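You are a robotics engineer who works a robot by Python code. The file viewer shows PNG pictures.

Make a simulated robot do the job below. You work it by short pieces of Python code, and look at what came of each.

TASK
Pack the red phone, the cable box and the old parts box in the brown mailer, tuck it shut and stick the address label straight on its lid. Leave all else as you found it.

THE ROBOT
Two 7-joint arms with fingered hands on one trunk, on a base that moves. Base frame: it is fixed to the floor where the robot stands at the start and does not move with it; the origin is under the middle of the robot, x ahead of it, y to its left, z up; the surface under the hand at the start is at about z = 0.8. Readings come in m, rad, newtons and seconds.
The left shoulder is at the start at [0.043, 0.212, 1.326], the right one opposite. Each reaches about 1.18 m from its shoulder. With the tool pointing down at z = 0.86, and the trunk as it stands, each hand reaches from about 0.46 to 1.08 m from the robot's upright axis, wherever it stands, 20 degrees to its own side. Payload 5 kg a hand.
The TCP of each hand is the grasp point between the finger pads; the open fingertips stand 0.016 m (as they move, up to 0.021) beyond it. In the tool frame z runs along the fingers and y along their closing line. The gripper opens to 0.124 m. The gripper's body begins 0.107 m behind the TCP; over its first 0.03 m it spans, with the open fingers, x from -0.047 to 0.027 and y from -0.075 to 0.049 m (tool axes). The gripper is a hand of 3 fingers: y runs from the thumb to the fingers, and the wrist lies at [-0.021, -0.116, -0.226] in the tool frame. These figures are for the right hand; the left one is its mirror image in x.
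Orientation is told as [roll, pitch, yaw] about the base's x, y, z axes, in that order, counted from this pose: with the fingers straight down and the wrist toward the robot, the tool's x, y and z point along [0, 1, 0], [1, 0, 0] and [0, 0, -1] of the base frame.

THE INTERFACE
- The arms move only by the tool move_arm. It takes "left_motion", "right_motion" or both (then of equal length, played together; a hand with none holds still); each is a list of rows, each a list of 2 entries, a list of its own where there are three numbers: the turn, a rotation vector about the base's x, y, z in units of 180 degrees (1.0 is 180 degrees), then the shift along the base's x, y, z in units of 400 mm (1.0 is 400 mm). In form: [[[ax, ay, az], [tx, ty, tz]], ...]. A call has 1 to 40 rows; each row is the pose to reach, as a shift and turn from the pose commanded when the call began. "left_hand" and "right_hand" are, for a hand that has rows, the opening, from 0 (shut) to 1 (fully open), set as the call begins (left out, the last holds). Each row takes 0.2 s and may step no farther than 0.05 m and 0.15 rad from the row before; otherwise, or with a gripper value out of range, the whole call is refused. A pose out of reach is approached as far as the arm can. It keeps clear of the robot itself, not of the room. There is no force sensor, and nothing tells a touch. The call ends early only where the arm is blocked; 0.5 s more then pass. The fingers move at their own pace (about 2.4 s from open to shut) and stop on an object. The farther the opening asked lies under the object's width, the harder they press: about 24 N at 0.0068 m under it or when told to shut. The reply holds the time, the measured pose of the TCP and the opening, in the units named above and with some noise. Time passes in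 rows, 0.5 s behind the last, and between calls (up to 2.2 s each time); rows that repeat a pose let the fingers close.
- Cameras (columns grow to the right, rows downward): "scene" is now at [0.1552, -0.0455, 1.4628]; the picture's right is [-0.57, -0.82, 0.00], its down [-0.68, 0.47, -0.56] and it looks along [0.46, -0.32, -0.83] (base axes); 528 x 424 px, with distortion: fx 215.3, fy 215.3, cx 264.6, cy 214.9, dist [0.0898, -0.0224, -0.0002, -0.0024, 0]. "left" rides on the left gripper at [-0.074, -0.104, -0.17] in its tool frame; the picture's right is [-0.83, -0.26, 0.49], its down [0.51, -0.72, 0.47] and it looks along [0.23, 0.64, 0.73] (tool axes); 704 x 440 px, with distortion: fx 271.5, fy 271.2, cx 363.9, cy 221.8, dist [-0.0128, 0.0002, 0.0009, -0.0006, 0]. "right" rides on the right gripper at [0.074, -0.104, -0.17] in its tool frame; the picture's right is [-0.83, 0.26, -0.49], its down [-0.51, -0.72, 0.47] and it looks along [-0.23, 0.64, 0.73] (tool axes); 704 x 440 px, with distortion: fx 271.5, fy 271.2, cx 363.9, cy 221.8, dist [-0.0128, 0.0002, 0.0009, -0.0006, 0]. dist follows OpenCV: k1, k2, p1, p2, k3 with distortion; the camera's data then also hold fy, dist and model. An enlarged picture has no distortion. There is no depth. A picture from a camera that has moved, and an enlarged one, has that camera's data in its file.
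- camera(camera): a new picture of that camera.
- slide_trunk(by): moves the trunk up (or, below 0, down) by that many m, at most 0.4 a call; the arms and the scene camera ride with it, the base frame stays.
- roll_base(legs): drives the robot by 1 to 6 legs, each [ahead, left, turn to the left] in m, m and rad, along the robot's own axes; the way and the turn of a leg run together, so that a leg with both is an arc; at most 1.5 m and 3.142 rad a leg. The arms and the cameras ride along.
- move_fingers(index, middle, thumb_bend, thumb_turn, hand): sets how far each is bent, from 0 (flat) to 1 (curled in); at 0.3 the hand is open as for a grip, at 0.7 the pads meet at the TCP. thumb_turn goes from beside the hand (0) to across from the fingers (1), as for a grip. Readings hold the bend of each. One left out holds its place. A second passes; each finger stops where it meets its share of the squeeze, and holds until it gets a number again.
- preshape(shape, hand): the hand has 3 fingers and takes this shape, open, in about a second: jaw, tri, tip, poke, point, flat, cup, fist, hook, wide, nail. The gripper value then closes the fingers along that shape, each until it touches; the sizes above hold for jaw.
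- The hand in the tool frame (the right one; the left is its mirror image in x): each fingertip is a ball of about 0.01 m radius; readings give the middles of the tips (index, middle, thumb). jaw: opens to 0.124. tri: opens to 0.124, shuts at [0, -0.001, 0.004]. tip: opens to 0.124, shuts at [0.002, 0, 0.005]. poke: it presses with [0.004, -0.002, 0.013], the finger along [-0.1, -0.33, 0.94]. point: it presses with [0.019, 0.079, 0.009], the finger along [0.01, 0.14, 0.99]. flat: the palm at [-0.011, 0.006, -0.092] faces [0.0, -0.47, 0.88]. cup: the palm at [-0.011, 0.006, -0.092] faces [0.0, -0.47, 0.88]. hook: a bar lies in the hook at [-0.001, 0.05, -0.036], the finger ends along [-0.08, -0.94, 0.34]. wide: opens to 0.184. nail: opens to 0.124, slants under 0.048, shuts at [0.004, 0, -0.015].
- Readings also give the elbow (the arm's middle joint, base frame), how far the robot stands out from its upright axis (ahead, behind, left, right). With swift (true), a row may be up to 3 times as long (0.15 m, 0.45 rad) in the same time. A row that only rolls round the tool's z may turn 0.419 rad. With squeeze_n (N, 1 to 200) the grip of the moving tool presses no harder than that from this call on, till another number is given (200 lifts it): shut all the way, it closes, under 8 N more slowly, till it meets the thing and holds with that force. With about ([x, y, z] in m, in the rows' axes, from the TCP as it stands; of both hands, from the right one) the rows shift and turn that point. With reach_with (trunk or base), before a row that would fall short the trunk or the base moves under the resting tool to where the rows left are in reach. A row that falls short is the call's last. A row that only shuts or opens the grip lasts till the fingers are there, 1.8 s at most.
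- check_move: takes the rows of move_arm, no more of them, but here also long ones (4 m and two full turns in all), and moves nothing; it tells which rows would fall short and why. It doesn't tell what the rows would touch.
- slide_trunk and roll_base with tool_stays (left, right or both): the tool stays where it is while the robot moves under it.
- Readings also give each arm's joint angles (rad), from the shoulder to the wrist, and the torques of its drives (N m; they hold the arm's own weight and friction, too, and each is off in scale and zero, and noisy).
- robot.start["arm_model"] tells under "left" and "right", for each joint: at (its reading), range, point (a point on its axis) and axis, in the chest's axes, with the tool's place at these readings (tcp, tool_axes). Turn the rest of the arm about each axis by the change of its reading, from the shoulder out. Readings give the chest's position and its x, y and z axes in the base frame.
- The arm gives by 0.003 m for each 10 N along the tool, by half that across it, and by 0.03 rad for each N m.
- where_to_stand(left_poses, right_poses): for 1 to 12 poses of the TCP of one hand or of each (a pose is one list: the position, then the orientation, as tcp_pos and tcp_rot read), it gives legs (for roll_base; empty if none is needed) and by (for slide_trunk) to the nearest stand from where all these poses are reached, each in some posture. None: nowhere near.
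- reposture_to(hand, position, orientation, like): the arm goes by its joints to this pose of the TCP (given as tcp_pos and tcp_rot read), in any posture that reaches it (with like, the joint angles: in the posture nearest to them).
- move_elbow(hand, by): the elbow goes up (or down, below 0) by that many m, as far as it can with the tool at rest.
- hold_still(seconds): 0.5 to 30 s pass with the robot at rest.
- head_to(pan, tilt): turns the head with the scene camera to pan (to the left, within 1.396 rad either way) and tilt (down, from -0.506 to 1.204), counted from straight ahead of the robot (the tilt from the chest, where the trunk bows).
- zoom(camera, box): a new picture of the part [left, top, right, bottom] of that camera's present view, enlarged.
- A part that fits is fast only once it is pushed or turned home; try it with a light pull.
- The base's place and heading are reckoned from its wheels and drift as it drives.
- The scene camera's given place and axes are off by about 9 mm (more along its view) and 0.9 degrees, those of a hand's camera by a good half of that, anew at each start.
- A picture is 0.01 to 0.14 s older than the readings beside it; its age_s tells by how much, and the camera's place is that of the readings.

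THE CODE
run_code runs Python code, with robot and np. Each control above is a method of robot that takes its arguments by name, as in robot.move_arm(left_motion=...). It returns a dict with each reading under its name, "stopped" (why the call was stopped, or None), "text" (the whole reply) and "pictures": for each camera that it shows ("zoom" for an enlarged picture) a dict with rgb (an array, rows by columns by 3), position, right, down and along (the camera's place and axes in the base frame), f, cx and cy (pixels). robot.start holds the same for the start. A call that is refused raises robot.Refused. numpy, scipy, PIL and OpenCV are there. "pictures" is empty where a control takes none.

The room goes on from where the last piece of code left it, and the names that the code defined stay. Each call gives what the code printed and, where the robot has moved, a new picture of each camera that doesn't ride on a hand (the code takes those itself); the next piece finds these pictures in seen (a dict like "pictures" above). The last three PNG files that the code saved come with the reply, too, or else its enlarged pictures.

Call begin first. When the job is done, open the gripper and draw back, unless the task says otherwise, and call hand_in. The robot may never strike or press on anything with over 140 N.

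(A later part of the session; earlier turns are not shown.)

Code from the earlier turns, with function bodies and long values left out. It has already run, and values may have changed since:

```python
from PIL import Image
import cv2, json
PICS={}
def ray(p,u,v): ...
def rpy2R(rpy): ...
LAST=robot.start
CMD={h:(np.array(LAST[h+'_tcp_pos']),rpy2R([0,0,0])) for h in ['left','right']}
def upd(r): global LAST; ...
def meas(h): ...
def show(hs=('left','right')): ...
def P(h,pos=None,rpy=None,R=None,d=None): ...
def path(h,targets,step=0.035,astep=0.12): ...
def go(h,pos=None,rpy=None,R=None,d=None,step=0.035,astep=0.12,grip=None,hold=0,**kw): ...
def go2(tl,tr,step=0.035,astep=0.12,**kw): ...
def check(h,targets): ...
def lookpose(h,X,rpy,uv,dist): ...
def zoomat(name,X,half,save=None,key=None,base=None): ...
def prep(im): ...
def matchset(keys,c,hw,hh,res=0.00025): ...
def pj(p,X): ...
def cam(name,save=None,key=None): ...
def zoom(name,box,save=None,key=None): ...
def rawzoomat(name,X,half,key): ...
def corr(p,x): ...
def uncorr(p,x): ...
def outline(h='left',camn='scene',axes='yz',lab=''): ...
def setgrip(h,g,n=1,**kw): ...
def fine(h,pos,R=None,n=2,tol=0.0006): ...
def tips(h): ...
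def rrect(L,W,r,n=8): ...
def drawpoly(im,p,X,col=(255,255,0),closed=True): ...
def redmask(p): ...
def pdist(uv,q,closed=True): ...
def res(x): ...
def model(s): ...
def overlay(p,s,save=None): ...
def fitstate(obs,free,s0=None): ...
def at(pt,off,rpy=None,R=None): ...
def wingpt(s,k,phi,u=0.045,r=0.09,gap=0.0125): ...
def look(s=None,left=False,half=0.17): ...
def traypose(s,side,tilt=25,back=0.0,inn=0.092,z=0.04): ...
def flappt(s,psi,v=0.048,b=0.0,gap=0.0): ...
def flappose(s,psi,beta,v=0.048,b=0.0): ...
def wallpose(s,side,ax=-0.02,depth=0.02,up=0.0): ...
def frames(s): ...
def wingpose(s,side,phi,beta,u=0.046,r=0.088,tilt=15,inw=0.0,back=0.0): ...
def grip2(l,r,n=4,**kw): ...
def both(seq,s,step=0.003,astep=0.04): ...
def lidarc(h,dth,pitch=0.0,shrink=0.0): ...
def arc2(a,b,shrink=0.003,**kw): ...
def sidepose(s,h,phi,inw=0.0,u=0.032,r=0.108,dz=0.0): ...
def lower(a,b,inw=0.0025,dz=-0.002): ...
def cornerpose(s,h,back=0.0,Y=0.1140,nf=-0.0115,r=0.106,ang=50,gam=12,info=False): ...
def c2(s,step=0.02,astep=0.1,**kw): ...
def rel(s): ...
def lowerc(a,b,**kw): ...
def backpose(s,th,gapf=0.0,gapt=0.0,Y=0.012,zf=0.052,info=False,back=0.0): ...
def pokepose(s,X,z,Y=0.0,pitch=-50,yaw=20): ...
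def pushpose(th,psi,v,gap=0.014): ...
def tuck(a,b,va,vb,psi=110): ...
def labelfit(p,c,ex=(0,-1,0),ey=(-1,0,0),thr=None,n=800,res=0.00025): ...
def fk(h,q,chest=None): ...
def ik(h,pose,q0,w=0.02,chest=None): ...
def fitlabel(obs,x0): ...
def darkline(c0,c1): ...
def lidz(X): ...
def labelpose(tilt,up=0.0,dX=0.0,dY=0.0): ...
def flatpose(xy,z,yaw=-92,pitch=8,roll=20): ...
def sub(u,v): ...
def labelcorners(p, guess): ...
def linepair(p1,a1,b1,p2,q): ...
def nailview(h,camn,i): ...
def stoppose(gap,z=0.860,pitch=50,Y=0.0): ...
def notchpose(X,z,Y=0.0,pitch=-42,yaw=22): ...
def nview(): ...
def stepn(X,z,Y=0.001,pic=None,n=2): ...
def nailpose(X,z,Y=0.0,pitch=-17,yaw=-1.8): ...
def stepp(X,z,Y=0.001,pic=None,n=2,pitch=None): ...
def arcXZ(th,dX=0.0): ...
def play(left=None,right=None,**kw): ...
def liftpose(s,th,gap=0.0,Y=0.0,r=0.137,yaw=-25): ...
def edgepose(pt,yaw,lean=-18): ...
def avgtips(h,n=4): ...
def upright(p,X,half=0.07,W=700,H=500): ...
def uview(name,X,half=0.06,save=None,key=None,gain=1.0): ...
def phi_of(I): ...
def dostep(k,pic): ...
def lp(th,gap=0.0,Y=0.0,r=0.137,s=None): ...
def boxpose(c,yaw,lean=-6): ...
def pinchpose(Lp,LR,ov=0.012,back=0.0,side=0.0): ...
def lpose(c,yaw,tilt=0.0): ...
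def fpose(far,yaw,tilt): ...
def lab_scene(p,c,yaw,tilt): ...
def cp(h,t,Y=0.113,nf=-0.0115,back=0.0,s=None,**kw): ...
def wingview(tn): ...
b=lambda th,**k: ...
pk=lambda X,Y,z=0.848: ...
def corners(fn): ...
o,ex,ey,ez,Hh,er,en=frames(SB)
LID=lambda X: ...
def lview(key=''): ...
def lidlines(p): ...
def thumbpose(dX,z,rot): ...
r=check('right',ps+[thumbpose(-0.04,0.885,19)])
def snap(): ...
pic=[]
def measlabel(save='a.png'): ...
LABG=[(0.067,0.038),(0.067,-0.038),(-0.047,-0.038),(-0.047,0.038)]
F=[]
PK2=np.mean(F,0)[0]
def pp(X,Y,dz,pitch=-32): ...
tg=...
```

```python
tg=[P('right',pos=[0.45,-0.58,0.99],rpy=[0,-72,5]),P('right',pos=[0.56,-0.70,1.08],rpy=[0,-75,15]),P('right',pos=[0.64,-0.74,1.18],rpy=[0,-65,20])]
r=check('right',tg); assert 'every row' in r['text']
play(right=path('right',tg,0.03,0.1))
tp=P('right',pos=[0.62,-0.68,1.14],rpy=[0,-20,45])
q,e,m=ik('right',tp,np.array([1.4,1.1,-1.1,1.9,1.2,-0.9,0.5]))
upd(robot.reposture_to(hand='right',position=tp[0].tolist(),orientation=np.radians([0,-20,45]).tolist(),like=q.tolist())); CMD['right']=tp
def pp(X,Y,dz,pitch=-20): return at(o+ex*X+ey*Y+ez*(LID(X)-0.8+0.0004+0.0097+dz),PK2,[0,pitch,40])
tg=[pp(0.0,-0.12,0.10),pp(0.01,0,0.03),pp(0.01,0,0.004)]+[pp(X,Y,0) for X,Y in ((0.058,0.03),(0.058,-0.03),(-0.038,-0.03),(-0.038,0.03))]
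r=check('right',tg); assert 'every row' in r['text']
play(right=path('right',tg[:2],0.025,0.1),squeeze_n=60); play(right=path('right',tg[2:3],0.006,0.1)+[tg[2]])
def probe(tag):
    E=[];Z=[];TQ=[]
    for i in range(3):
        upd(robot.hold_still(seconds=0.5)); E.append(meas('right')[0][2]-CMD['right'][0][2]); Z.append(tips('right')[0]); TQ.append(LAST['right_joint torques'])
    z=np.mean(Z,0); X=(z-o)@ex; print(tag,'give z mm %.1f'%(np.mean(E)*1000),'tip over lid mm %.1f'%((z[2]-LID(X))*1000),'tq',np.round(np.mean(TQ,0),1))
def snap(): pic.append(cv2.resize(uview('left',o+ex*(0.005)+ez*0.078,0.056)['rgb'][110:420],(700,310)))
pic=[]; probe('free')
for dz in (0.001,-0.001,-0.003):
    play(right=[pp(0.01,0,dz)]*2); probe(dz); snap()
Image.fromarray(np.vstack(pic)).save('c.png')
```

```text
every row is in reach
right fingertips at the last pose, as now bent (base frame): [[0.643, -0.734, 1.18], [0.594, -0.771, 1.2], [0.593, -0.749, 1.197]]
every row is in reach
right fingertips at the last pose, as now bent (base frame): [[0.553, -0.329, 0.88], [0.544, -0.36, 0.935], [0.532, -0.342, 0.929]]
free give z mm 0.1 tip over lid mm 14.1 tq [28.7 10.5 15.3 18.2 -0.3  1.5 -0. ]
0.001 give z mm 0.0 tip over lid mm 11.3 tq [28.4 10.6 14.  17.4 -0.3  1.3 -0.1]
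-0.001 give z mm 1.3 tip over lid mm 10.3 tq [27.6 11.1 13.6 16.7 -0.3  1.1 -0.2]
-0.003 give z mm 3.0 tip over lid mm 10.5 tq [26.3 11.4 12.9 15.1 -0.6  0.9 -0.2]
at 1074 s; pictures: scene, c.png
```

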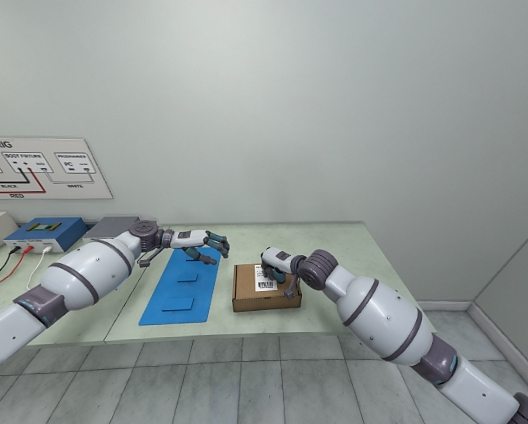

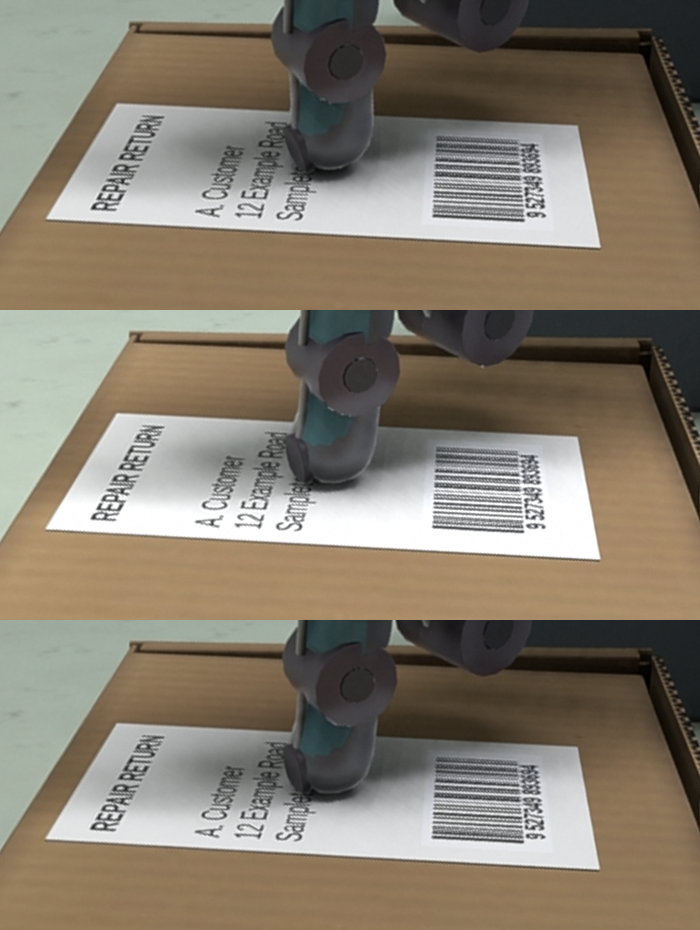

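```python
pic=[]
for dz in (-0.005,-0.007):
    play(right=[pp(0.01,0,dz)]*2); probe(dz); snap()
upd(robot.hold_still(seconds=1.5))
play(right=[pp(0.01,0,d) for d in (-0.004,-0.001,0.003,0.008,0.008)]); probe('up'); snap()
Image.fromarray(np.vstack(pic)).save('c.png'); zoomat('scene',o+[0.005,0,0.072],0.11,save='a.png')
```

```text
-0.005 give z mm 5.1 tip over lid mm 10.8 tq [23.6 11.3 10.6 13.7 -0.2  0.3 -0.3]
-0.007 give z mm 7.1 tip over lid mm 10.6 tq [22.8 10.5  8.8 12.3 -0.1 -0.  -0.3]
up give z mm -1.1 tip over lid mm 17.6 tq [28.8 10.6 15.1 17.7 -0.4  1.5 -0.1]
at 1083 s; pictures: scene, c.png, a.png
```

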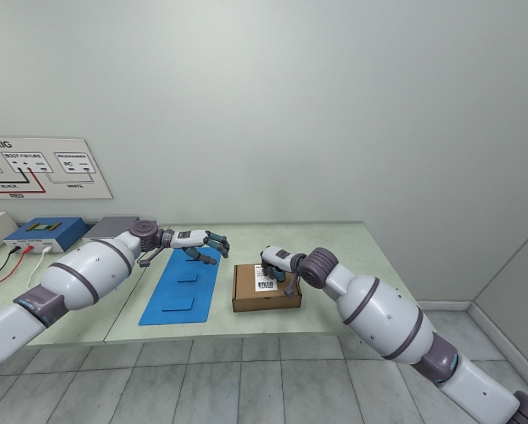

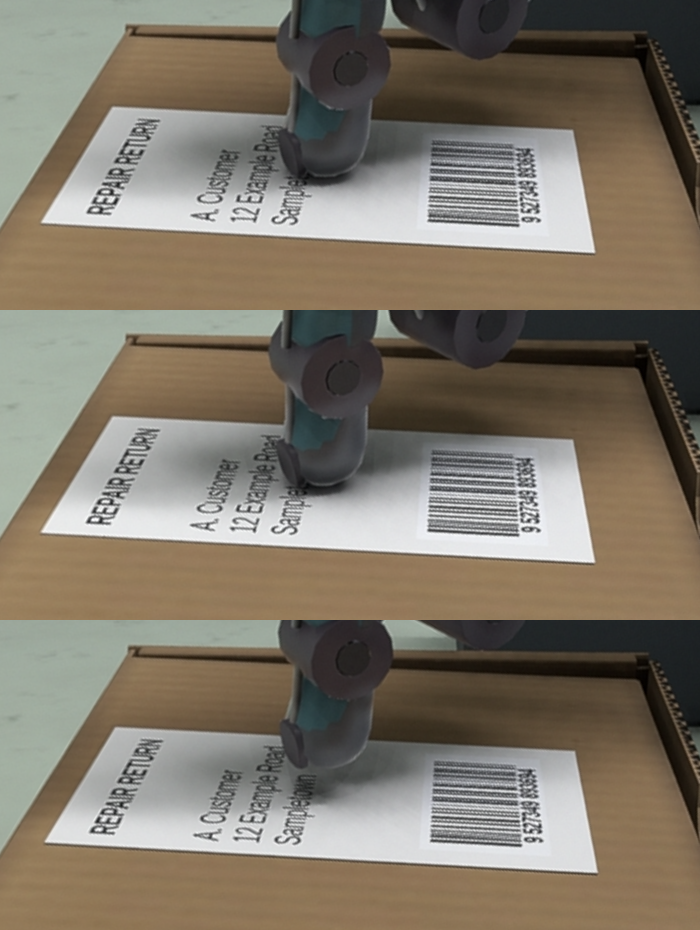

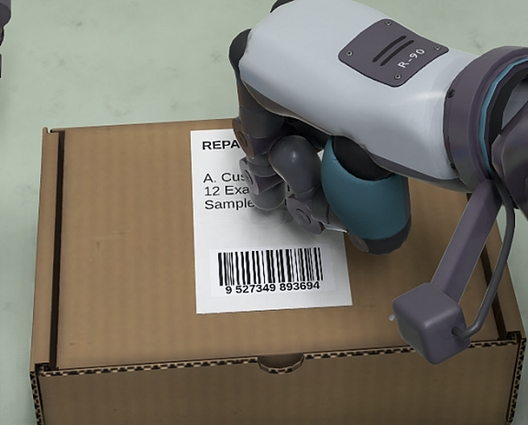

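```python
pts=[]
for i,X in enumerate((0.01,0.034,0.058,-0.014,-0.038)):
    Ys=(0.0,0.029,-0.029) if i%2==0 else (-0.029,0.0,0.029)
    pts+=[(X,Y) for Y in Ys]
for X,Y in pts[1:]:
    ps=path('right',[pp(X,Y,0.007)],0.025,0.1)+[pp(X,Y,d) for d in (0.004,0.001,-0.002,-0.0045,-0.006,-0.006,-0.006,-0.006,-0.006,-0.003,0.001,0.007)]
    play(right=ps)
play(right=path('right',[pp(0.0,-0.03,0.05),pp(-0.01,-0.2,0.12)],0.025,0.1)); show()
XY=measlabel(); uview('left',o+ez*0.075,0.07,'b.png','uL'); corners('c.png')
```

```text
left pos [ 0.6453 -0.186   0.9303] rpy [  0.1 -38.1 -84.8] err mm [-0.3  0.1  2.2] deg [-0.1 -0.1  0.2] w 0.0352 bend [0.58, 0.58, 0.59, 1.0]
right pos [ 0.5965 -0.5639  1.0059] rpy [ -0.1 -19.9  40. ] err mm [ 0.2 -1.3  2.1] deg [-0.1 -0.   0. ] w 0.0 bend [0.71, 0.93, 1.0, 1.0]
corners in lid frame [[0.0674, 0.0374], [0.0667, -0.0386], [-0.0479, -0.0374], [-0.0472, 0.0385]] heading vs lid edges -1.08 deg lid sides [np.float64(0.1055), np.float64(-0.1056)]
at 1132 s; pictures: scene, a.png, b.png, c.png
```

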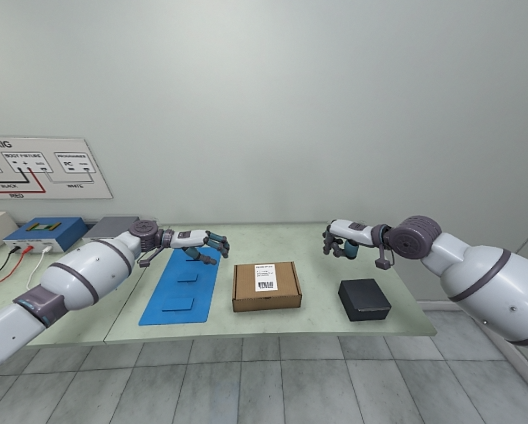

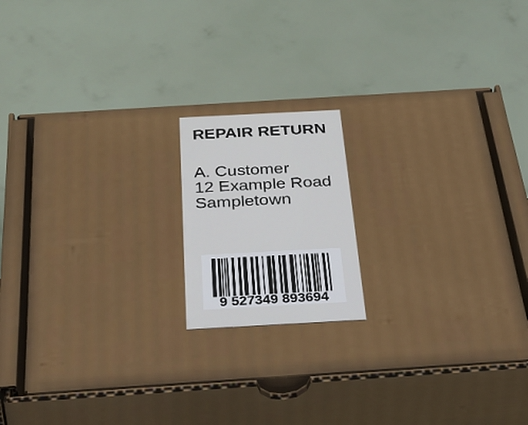

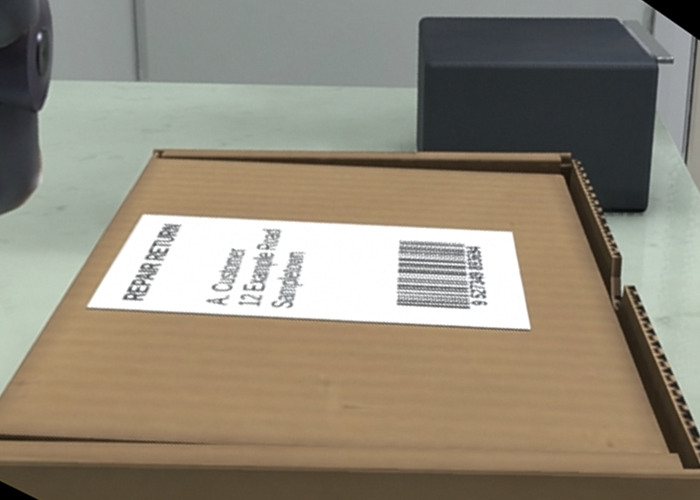

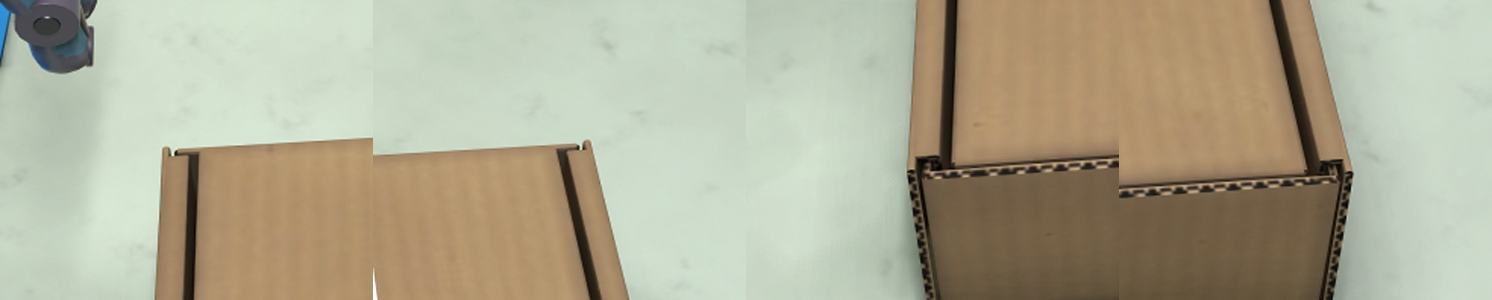

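```python
def stroke(Y,dz=-0.006):
    play(right=path('right',[pp(0.056,Y,0.02)],0.025,0.1)+[pp(0.056,Y,d) for d in (0.012,0.005,0.001,-0.002,-0.0045,dz,dz,dz)])
    play(right=[pp(X,Y,dz) for X in np.arange(0.052,-0.0361,-0.004)]+[pp(-0.036,Y,d) for d in (dz,dz,-0.003,0.001,0.007,0.02)])
play(right=path('right',[pp(0.03,-0.03,0.05)],0.025,0.1)); stroke(0.0)
play(right=path('right',[pp(0.0,-0.03,0.05),pp(-0.01,-0.2,0.12)],0.025,0.1)); show()
p=zoomat('scene',o+[0.005,0,0.072],0.11,save='b.png'); XY=measlabel(); corners('c.png')
```

```text
left pos [ 0.6451 -0.1854  0.9302] rpy [  0.1 -38.1 -84.8] err mm [-0.5  0.7  2.1] deg [-0.1 -0.1  0.2] w 0.0352 bend [0.58, 0.58, 0.59, 1.0]
right pos [ 0.5954 -0.5639  1.0017] rpy [ -0.1 -20.1  40.1] err mm [-0.9 -1.3 -2.1] deg [-0.  -0.1  0.1] w 0.0 bend [0.71, 0.93, 1.0, 1.0]
corners in lid frame [[0.0673, 0.0374], [0.0666, -0.0386], [-0.048, -0.0374], [-0.0473, 0.0385]] heading vs lid edges -1.07 deg lid sides [np.float64(0.1054), np.float64(-0.1056)]
at 1145 s; pictures: scene, b.png, a.png, c.png
```

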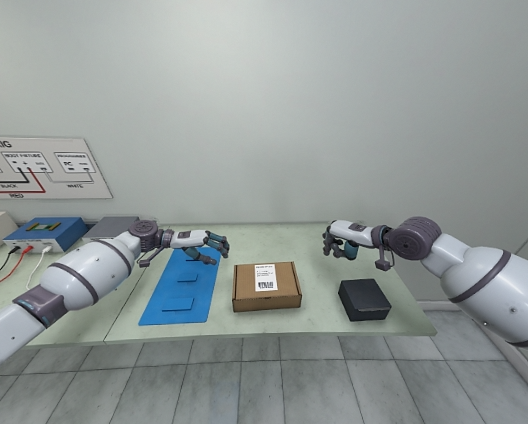

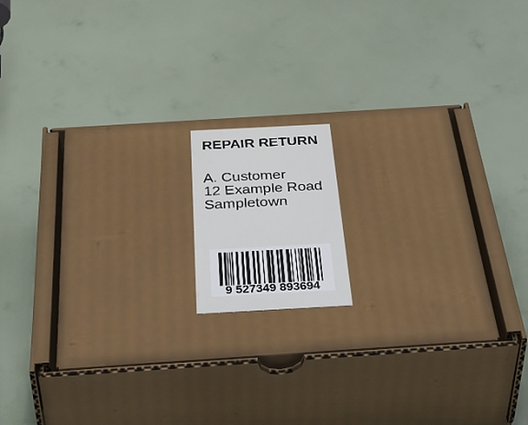

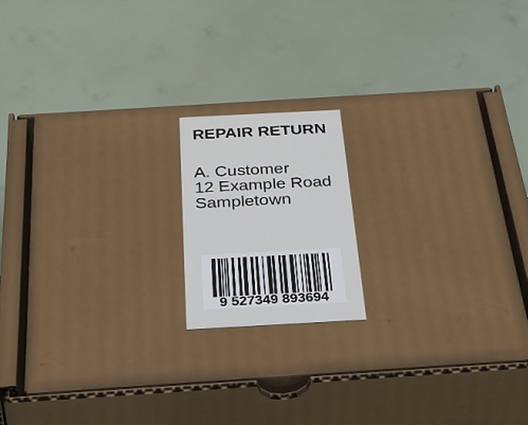

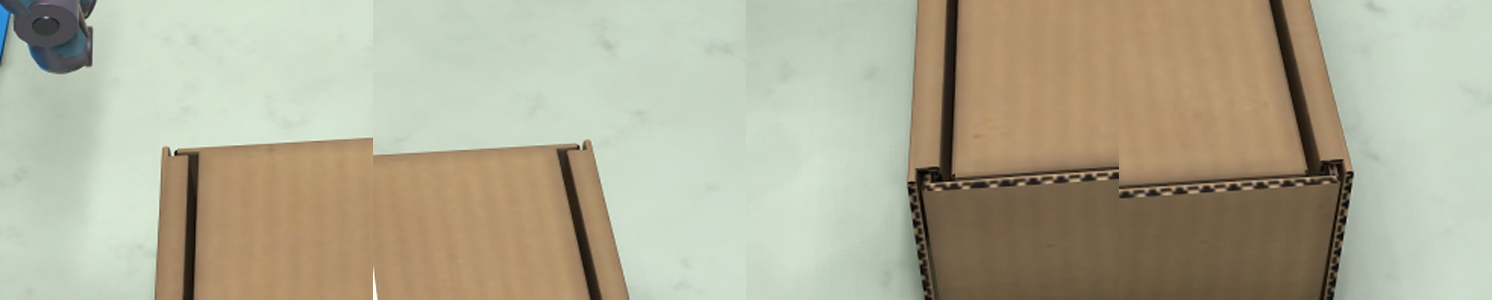

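```python
play(right=path('right',[pp(0.03,-0.03,0.05)],0.025,0.1)); stroke(0.027); stroke(-0.027)
play(right=path('right',[pp(0.0,-0.03,0.06)],0.025,0.1))
go('left',d=[0,0.10,0.03])
Rn=rpy2R(np.radians([0,24,90+3.8])); NT=PK2+0.0117*np.array([-0.073,0.40,0.912])
npz=lambda Y,dz: at(o+ex*0.01+ey*Y+ez*(LID(0.01)-0.8+dz),NT,R=Rn)
tg=[npz(0.02,0.07),npz(0.047,0.02),npz(0.047,0.0),npz(0.03,0.0)]
r=check('right',tg); assert 'every row' in r['text']
play(right=path('right',tg[:2],0.025,0.1)); play(right=path('right',[npz(0.047,0.004)],0.005,0.1)+[npz(0.047,0.004)]); probe('free')
for dz in (0.001,-0.001): play(right=[npz(0.047,dz)]*2); probe(dz)
t=o+ex*0.01+ey*0.04+ez*0.075
zoomat('scene',t,0.035,save='a.png'); zoomat('right',t,0.03,save='b.png'); uview('left',t,0.03,'c.png')
```

```text
every row is in reach
right fingertips at the last pose, as now bent (base frame): [[0.6, -0.326, 0.882], [0.616, -0.305, 0.941], [0.595, -0.309, 0.934]]
free give z mm 0.2 tip over lid mm 15.7 tq [41.1  2.2 17.5 13.1  0.3  0.4 -0.2]
0.001 give z mm 0.8 tip over lid mm 14.2 tq [40.7  2.4 17.3 13.5  0.3  0.4 -0.2]
-0.001 give z mm 2.0 tip over lid mm 13.6 tq [39.5  3.1 15.8 11.5 -0.2  0.5 -0.4]
at 1178 s; pictures: scene, a.png, b.png, c.png
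```

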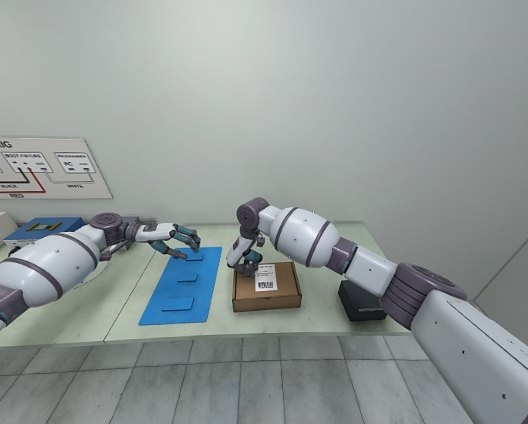

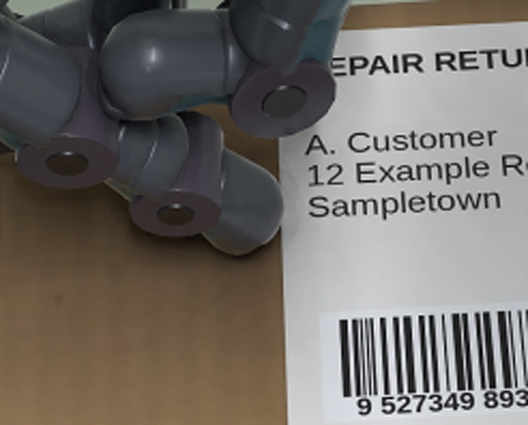

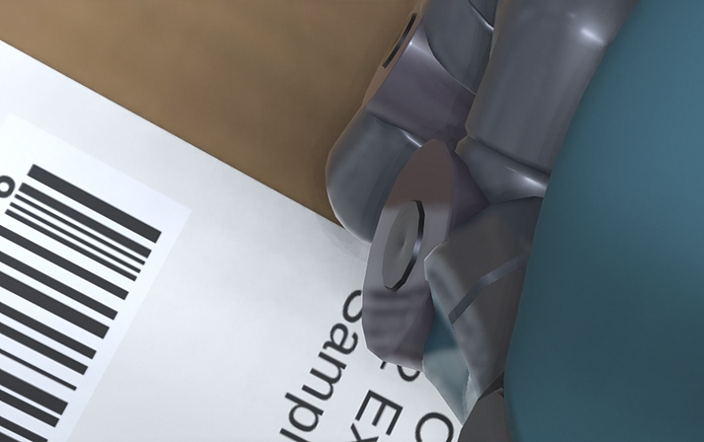

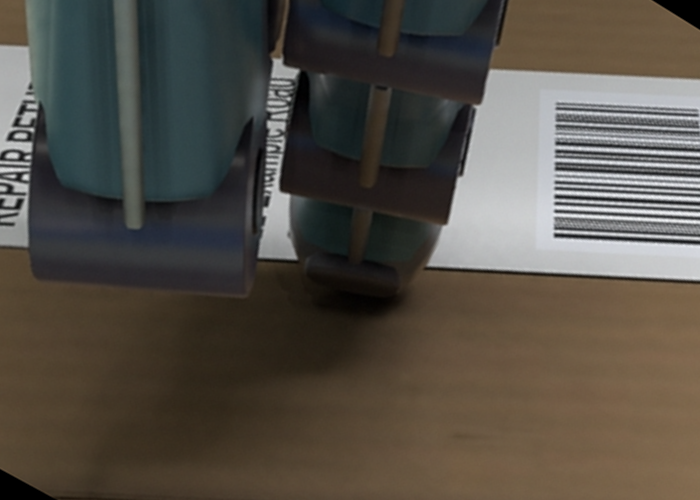

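```python
pic=[]
for Ya,Yb in ((0.047,0.041),(0.041,0.037),(0.037,0.033),(0.033,0.030)):
    play(right=[npz(Y,-0.0007) for Y in np.arange(Ya-0.001,Yb-0.0001,-0.001)]); probe(Yb); print('   Y of ball',round((tips('right')[0]-o)@ey,4),'err',((meas('right')[0]-CMD['right'][0])*1000).round(1))
    pic.append(np.hstack([cv2.resize(uview('left',t,0.02)['rgb'],(350,250)),cv2.resize(zoomat('scene',t+ey*-0.02,0.05)['rgb'],(311,250))]))
Image.fromarray(np.vstack(pic)).save('c.png')
play(right=[npz(0.032,-0.0005),npz(0.034,0.001),npz(0.035,0.004),npz(0.035,0.012),npz(0.035,0.03)])
play(right=path('right',[npz(0.0,0.08),pp(-0.01,-0.2,0.12)],0.025,0.1))
XY=measlabel(); zoomat('scene',o+[0.005,0,0.06],0.12,save='b.png',key='S4')
```

```text
0.041 give z mm -0.2 tip over lid mm 12.8 tq [39.7  2.7 15.4 12.8  0.2  0.5 -0.2]
   Y of ball 0.0395 err [ 0.9 -0.4  0.1]
0.037 give z mm 0.7 tip over lid mm 14.0 tq [39.5  3.8 16.6 12.7  0.1  0.1 -0.4]
   Y of ball 0.0342 err [ 0.4 -0.  -0.2]
0.033 give z mm 0.1 tip over lid mm 11.8 tq [38.2  4.4 15.3 11.8 -0.2  0.  -0.3]
   Y of ball 0.033 err [-1.5  1.3  0.2]
0.03 give z mm 0.7 tip over lid mm 13.9 tq [38.7  2.  16.1 12.9  0.5  0.4 -0.2]
   Y of ball 0.0268 err [-1.8 -1.3  0.5]
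Traceback (most recent call last):
  File "code233", line 8, in <module>
    XY=measlabel(); zoomat('scene',o+[0.005,0,0.06],0.12,save='b.png',key='S4')
  File "code226", line 5, in measlabel
    uv=labelcorners(p,guess); n=np.array([-0.0255*ex[0],-0.0255*ex[1],1]); n/=np.linalg.norm(n); P0=o+ez*(LID(0)-0.8+0.0004)
  File "code115", line 18, in labelcorners
    l=cv2.fitLine(np.array(P_,np.float32),cv2.DIST_WELSCH,0.5,0.01,0.01).ravel(); lines.append(l)
      ~~~~~~~~~~~^^^^^^^^^^^^^^^^^^^^^^^^^^^^^^^^^^^^^^^^^^^^^^^^^^^^^^^
cv2.error: OpenCV(4.12.0) /io/opencv/modules/imgproc/src/linefit.cpp:618: error: (-215:Assertion failed) npoints2 >= 0 || npoints3 >= 0 in function 'fitLine'
at 1195 s; pictures: scene, c.png, a.png
```

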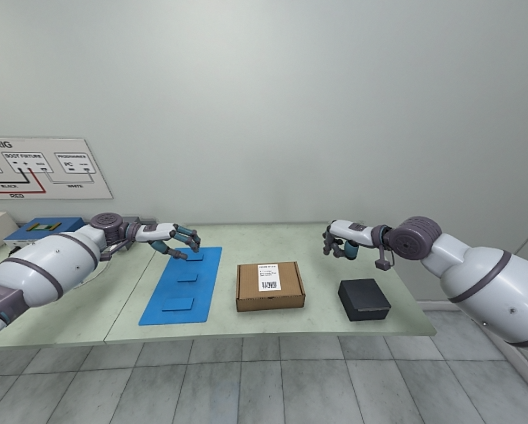

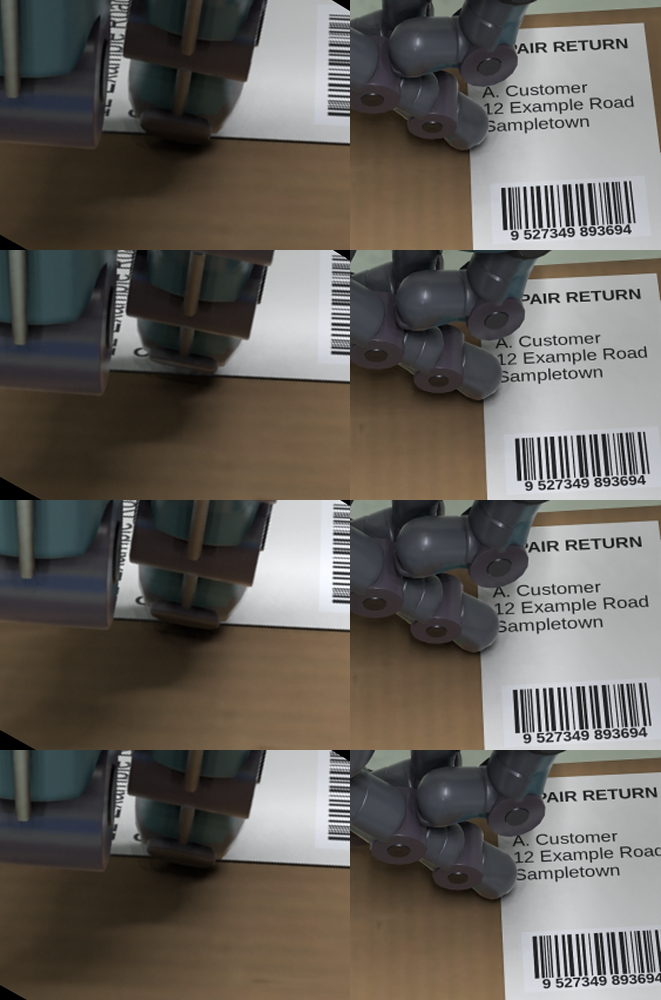

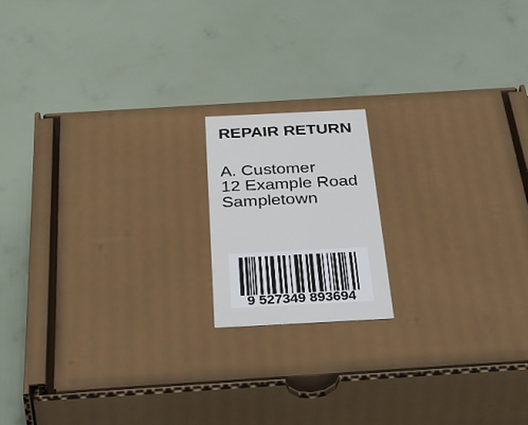

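```python
o=o-ey*0.0112; XY=measlabel()
ll=lidlines(PICS['S']); o=o+ey*(ll[0][1]+ll[1][1])/2; print('mailer at',o.round(4))
play(right=path('right',[pp(0.01,0.0,0.05)],0.025,0.1))
for X,Y in ((0.01,0.029),(0.01,0.0)):
    play(right=path('right',[pp(X,Y,0.007)],0.015,0.1)+[pp(X,Y,d) for d in (0.004,0.001,-0.002,-0.0045,-0.007,-0.007,-0.007,-0.007,-0.007,-0.007,-0.003,0.001,0.007)])
play(right=path('right',[pp(0.0,-0.03,0.06),pp(-0.01,-0.2,0.14)],0.025,0.1))
tr=P('right',pos=[0.54,-0.70,1.12],rpy=[0,-20,40]); tl=P('left',pos=[0.55,-0.04,1.10],rpy=[0,-15,-55])
r=check('right',[tr]); r2=check('left',[tl]); assert 'every row' in r['text'] and 'every row' in r2['text']
go2(tl,tr,step=0.03,astep=0.1)
upd(robot.preshape(shape='jaw',hand='right')); upd(robot.preshape(shape='jaw',hand='left'))
play(left=[CMD['left']]*8,right=[CMD['right']]*8,lh=1.0,rh=1.0)
upd(robot.hold_still(seconds=15)); show()
XY=measlabel(); uview('left',o+ez*0.06,0.11,'b.png'); uview('right',o+ez*0.06,0.11,'c.png')
```

```text
corners in lid frame [[0.0669, 0.0362], [0.066, -0.0398], [-0.0485, -0.0383], [-0.0476, 0.0376]] heading vs lid edges -0.89 deg lid sides [np.float64(0.1044), np.float64(-0.1063)]
mailer at [ 0.5931 -0.3688  0.8   ]
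every row is in reach
right fingertips at the last pose, as now bent (base frame): [[0.538, -0.695, 1.117], [0.53, -0.725, 1.172], [0.519, -0.708, 1.166]]
every row is in reach
left fingertips at the last pose, as now bent (base frame): [[0.56, -0.067, 1.104], [0.579, -0.054, 1.104], [0.533, -0.017, 1.09]]
left pos [ 0.5498 -0.04    1.1018] rpy [ -0.1 -15.  -54.7] err mm [-0.2  0.   1.8] deg [-0.   0.1  0.3] w 0.1174 bend [0.31, 0.3, 0.34, 0.98]
right pos [ 0.5386 -0.7003  1.1212] rpy [ -0.1 -20.   39.9] err mm [-1.4 -0.3  1.2] deg [-0.  -0.  -0.1] w 0.121 bend [0.32, 0.3, 0.32, 0.97]
corners in lid frame [[0.0669, 0.037], [0.0661, -0.0391], [-0.0485, -0.0376], [-0.0477, 0.0384]] heading vs lid edges -0.96 deg lid sides [np.float64(0.1052), np.float64(-0.1058)]
at 1231 s; pictures: scene, a.png, b.png, c.png
```

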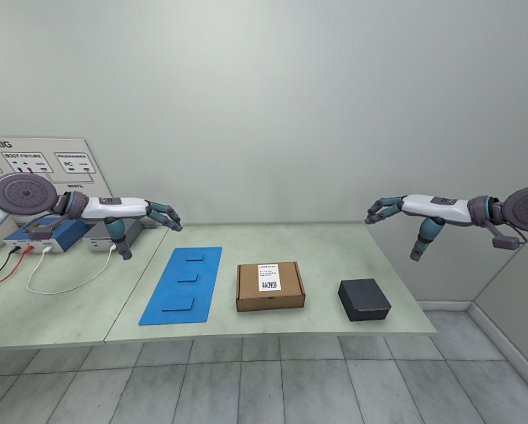

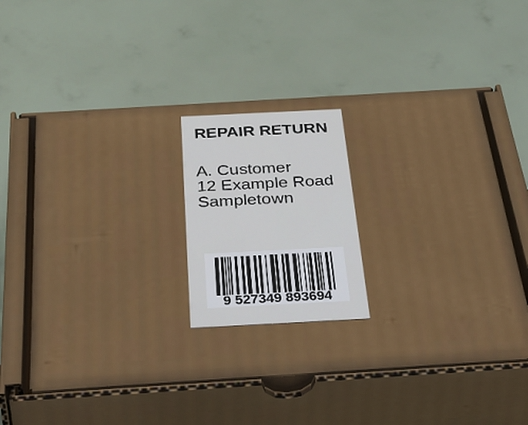

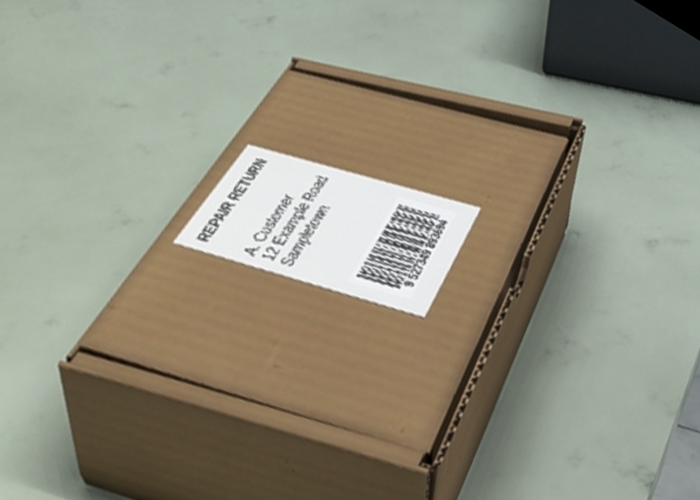

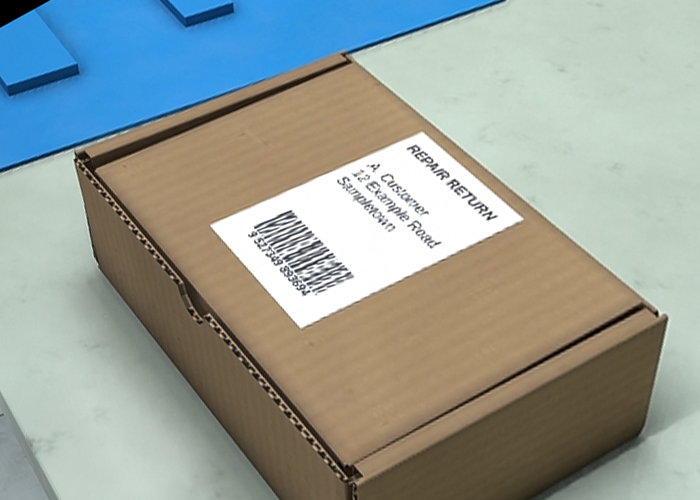

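Request:
hand_in()

```text
Handed in.
```

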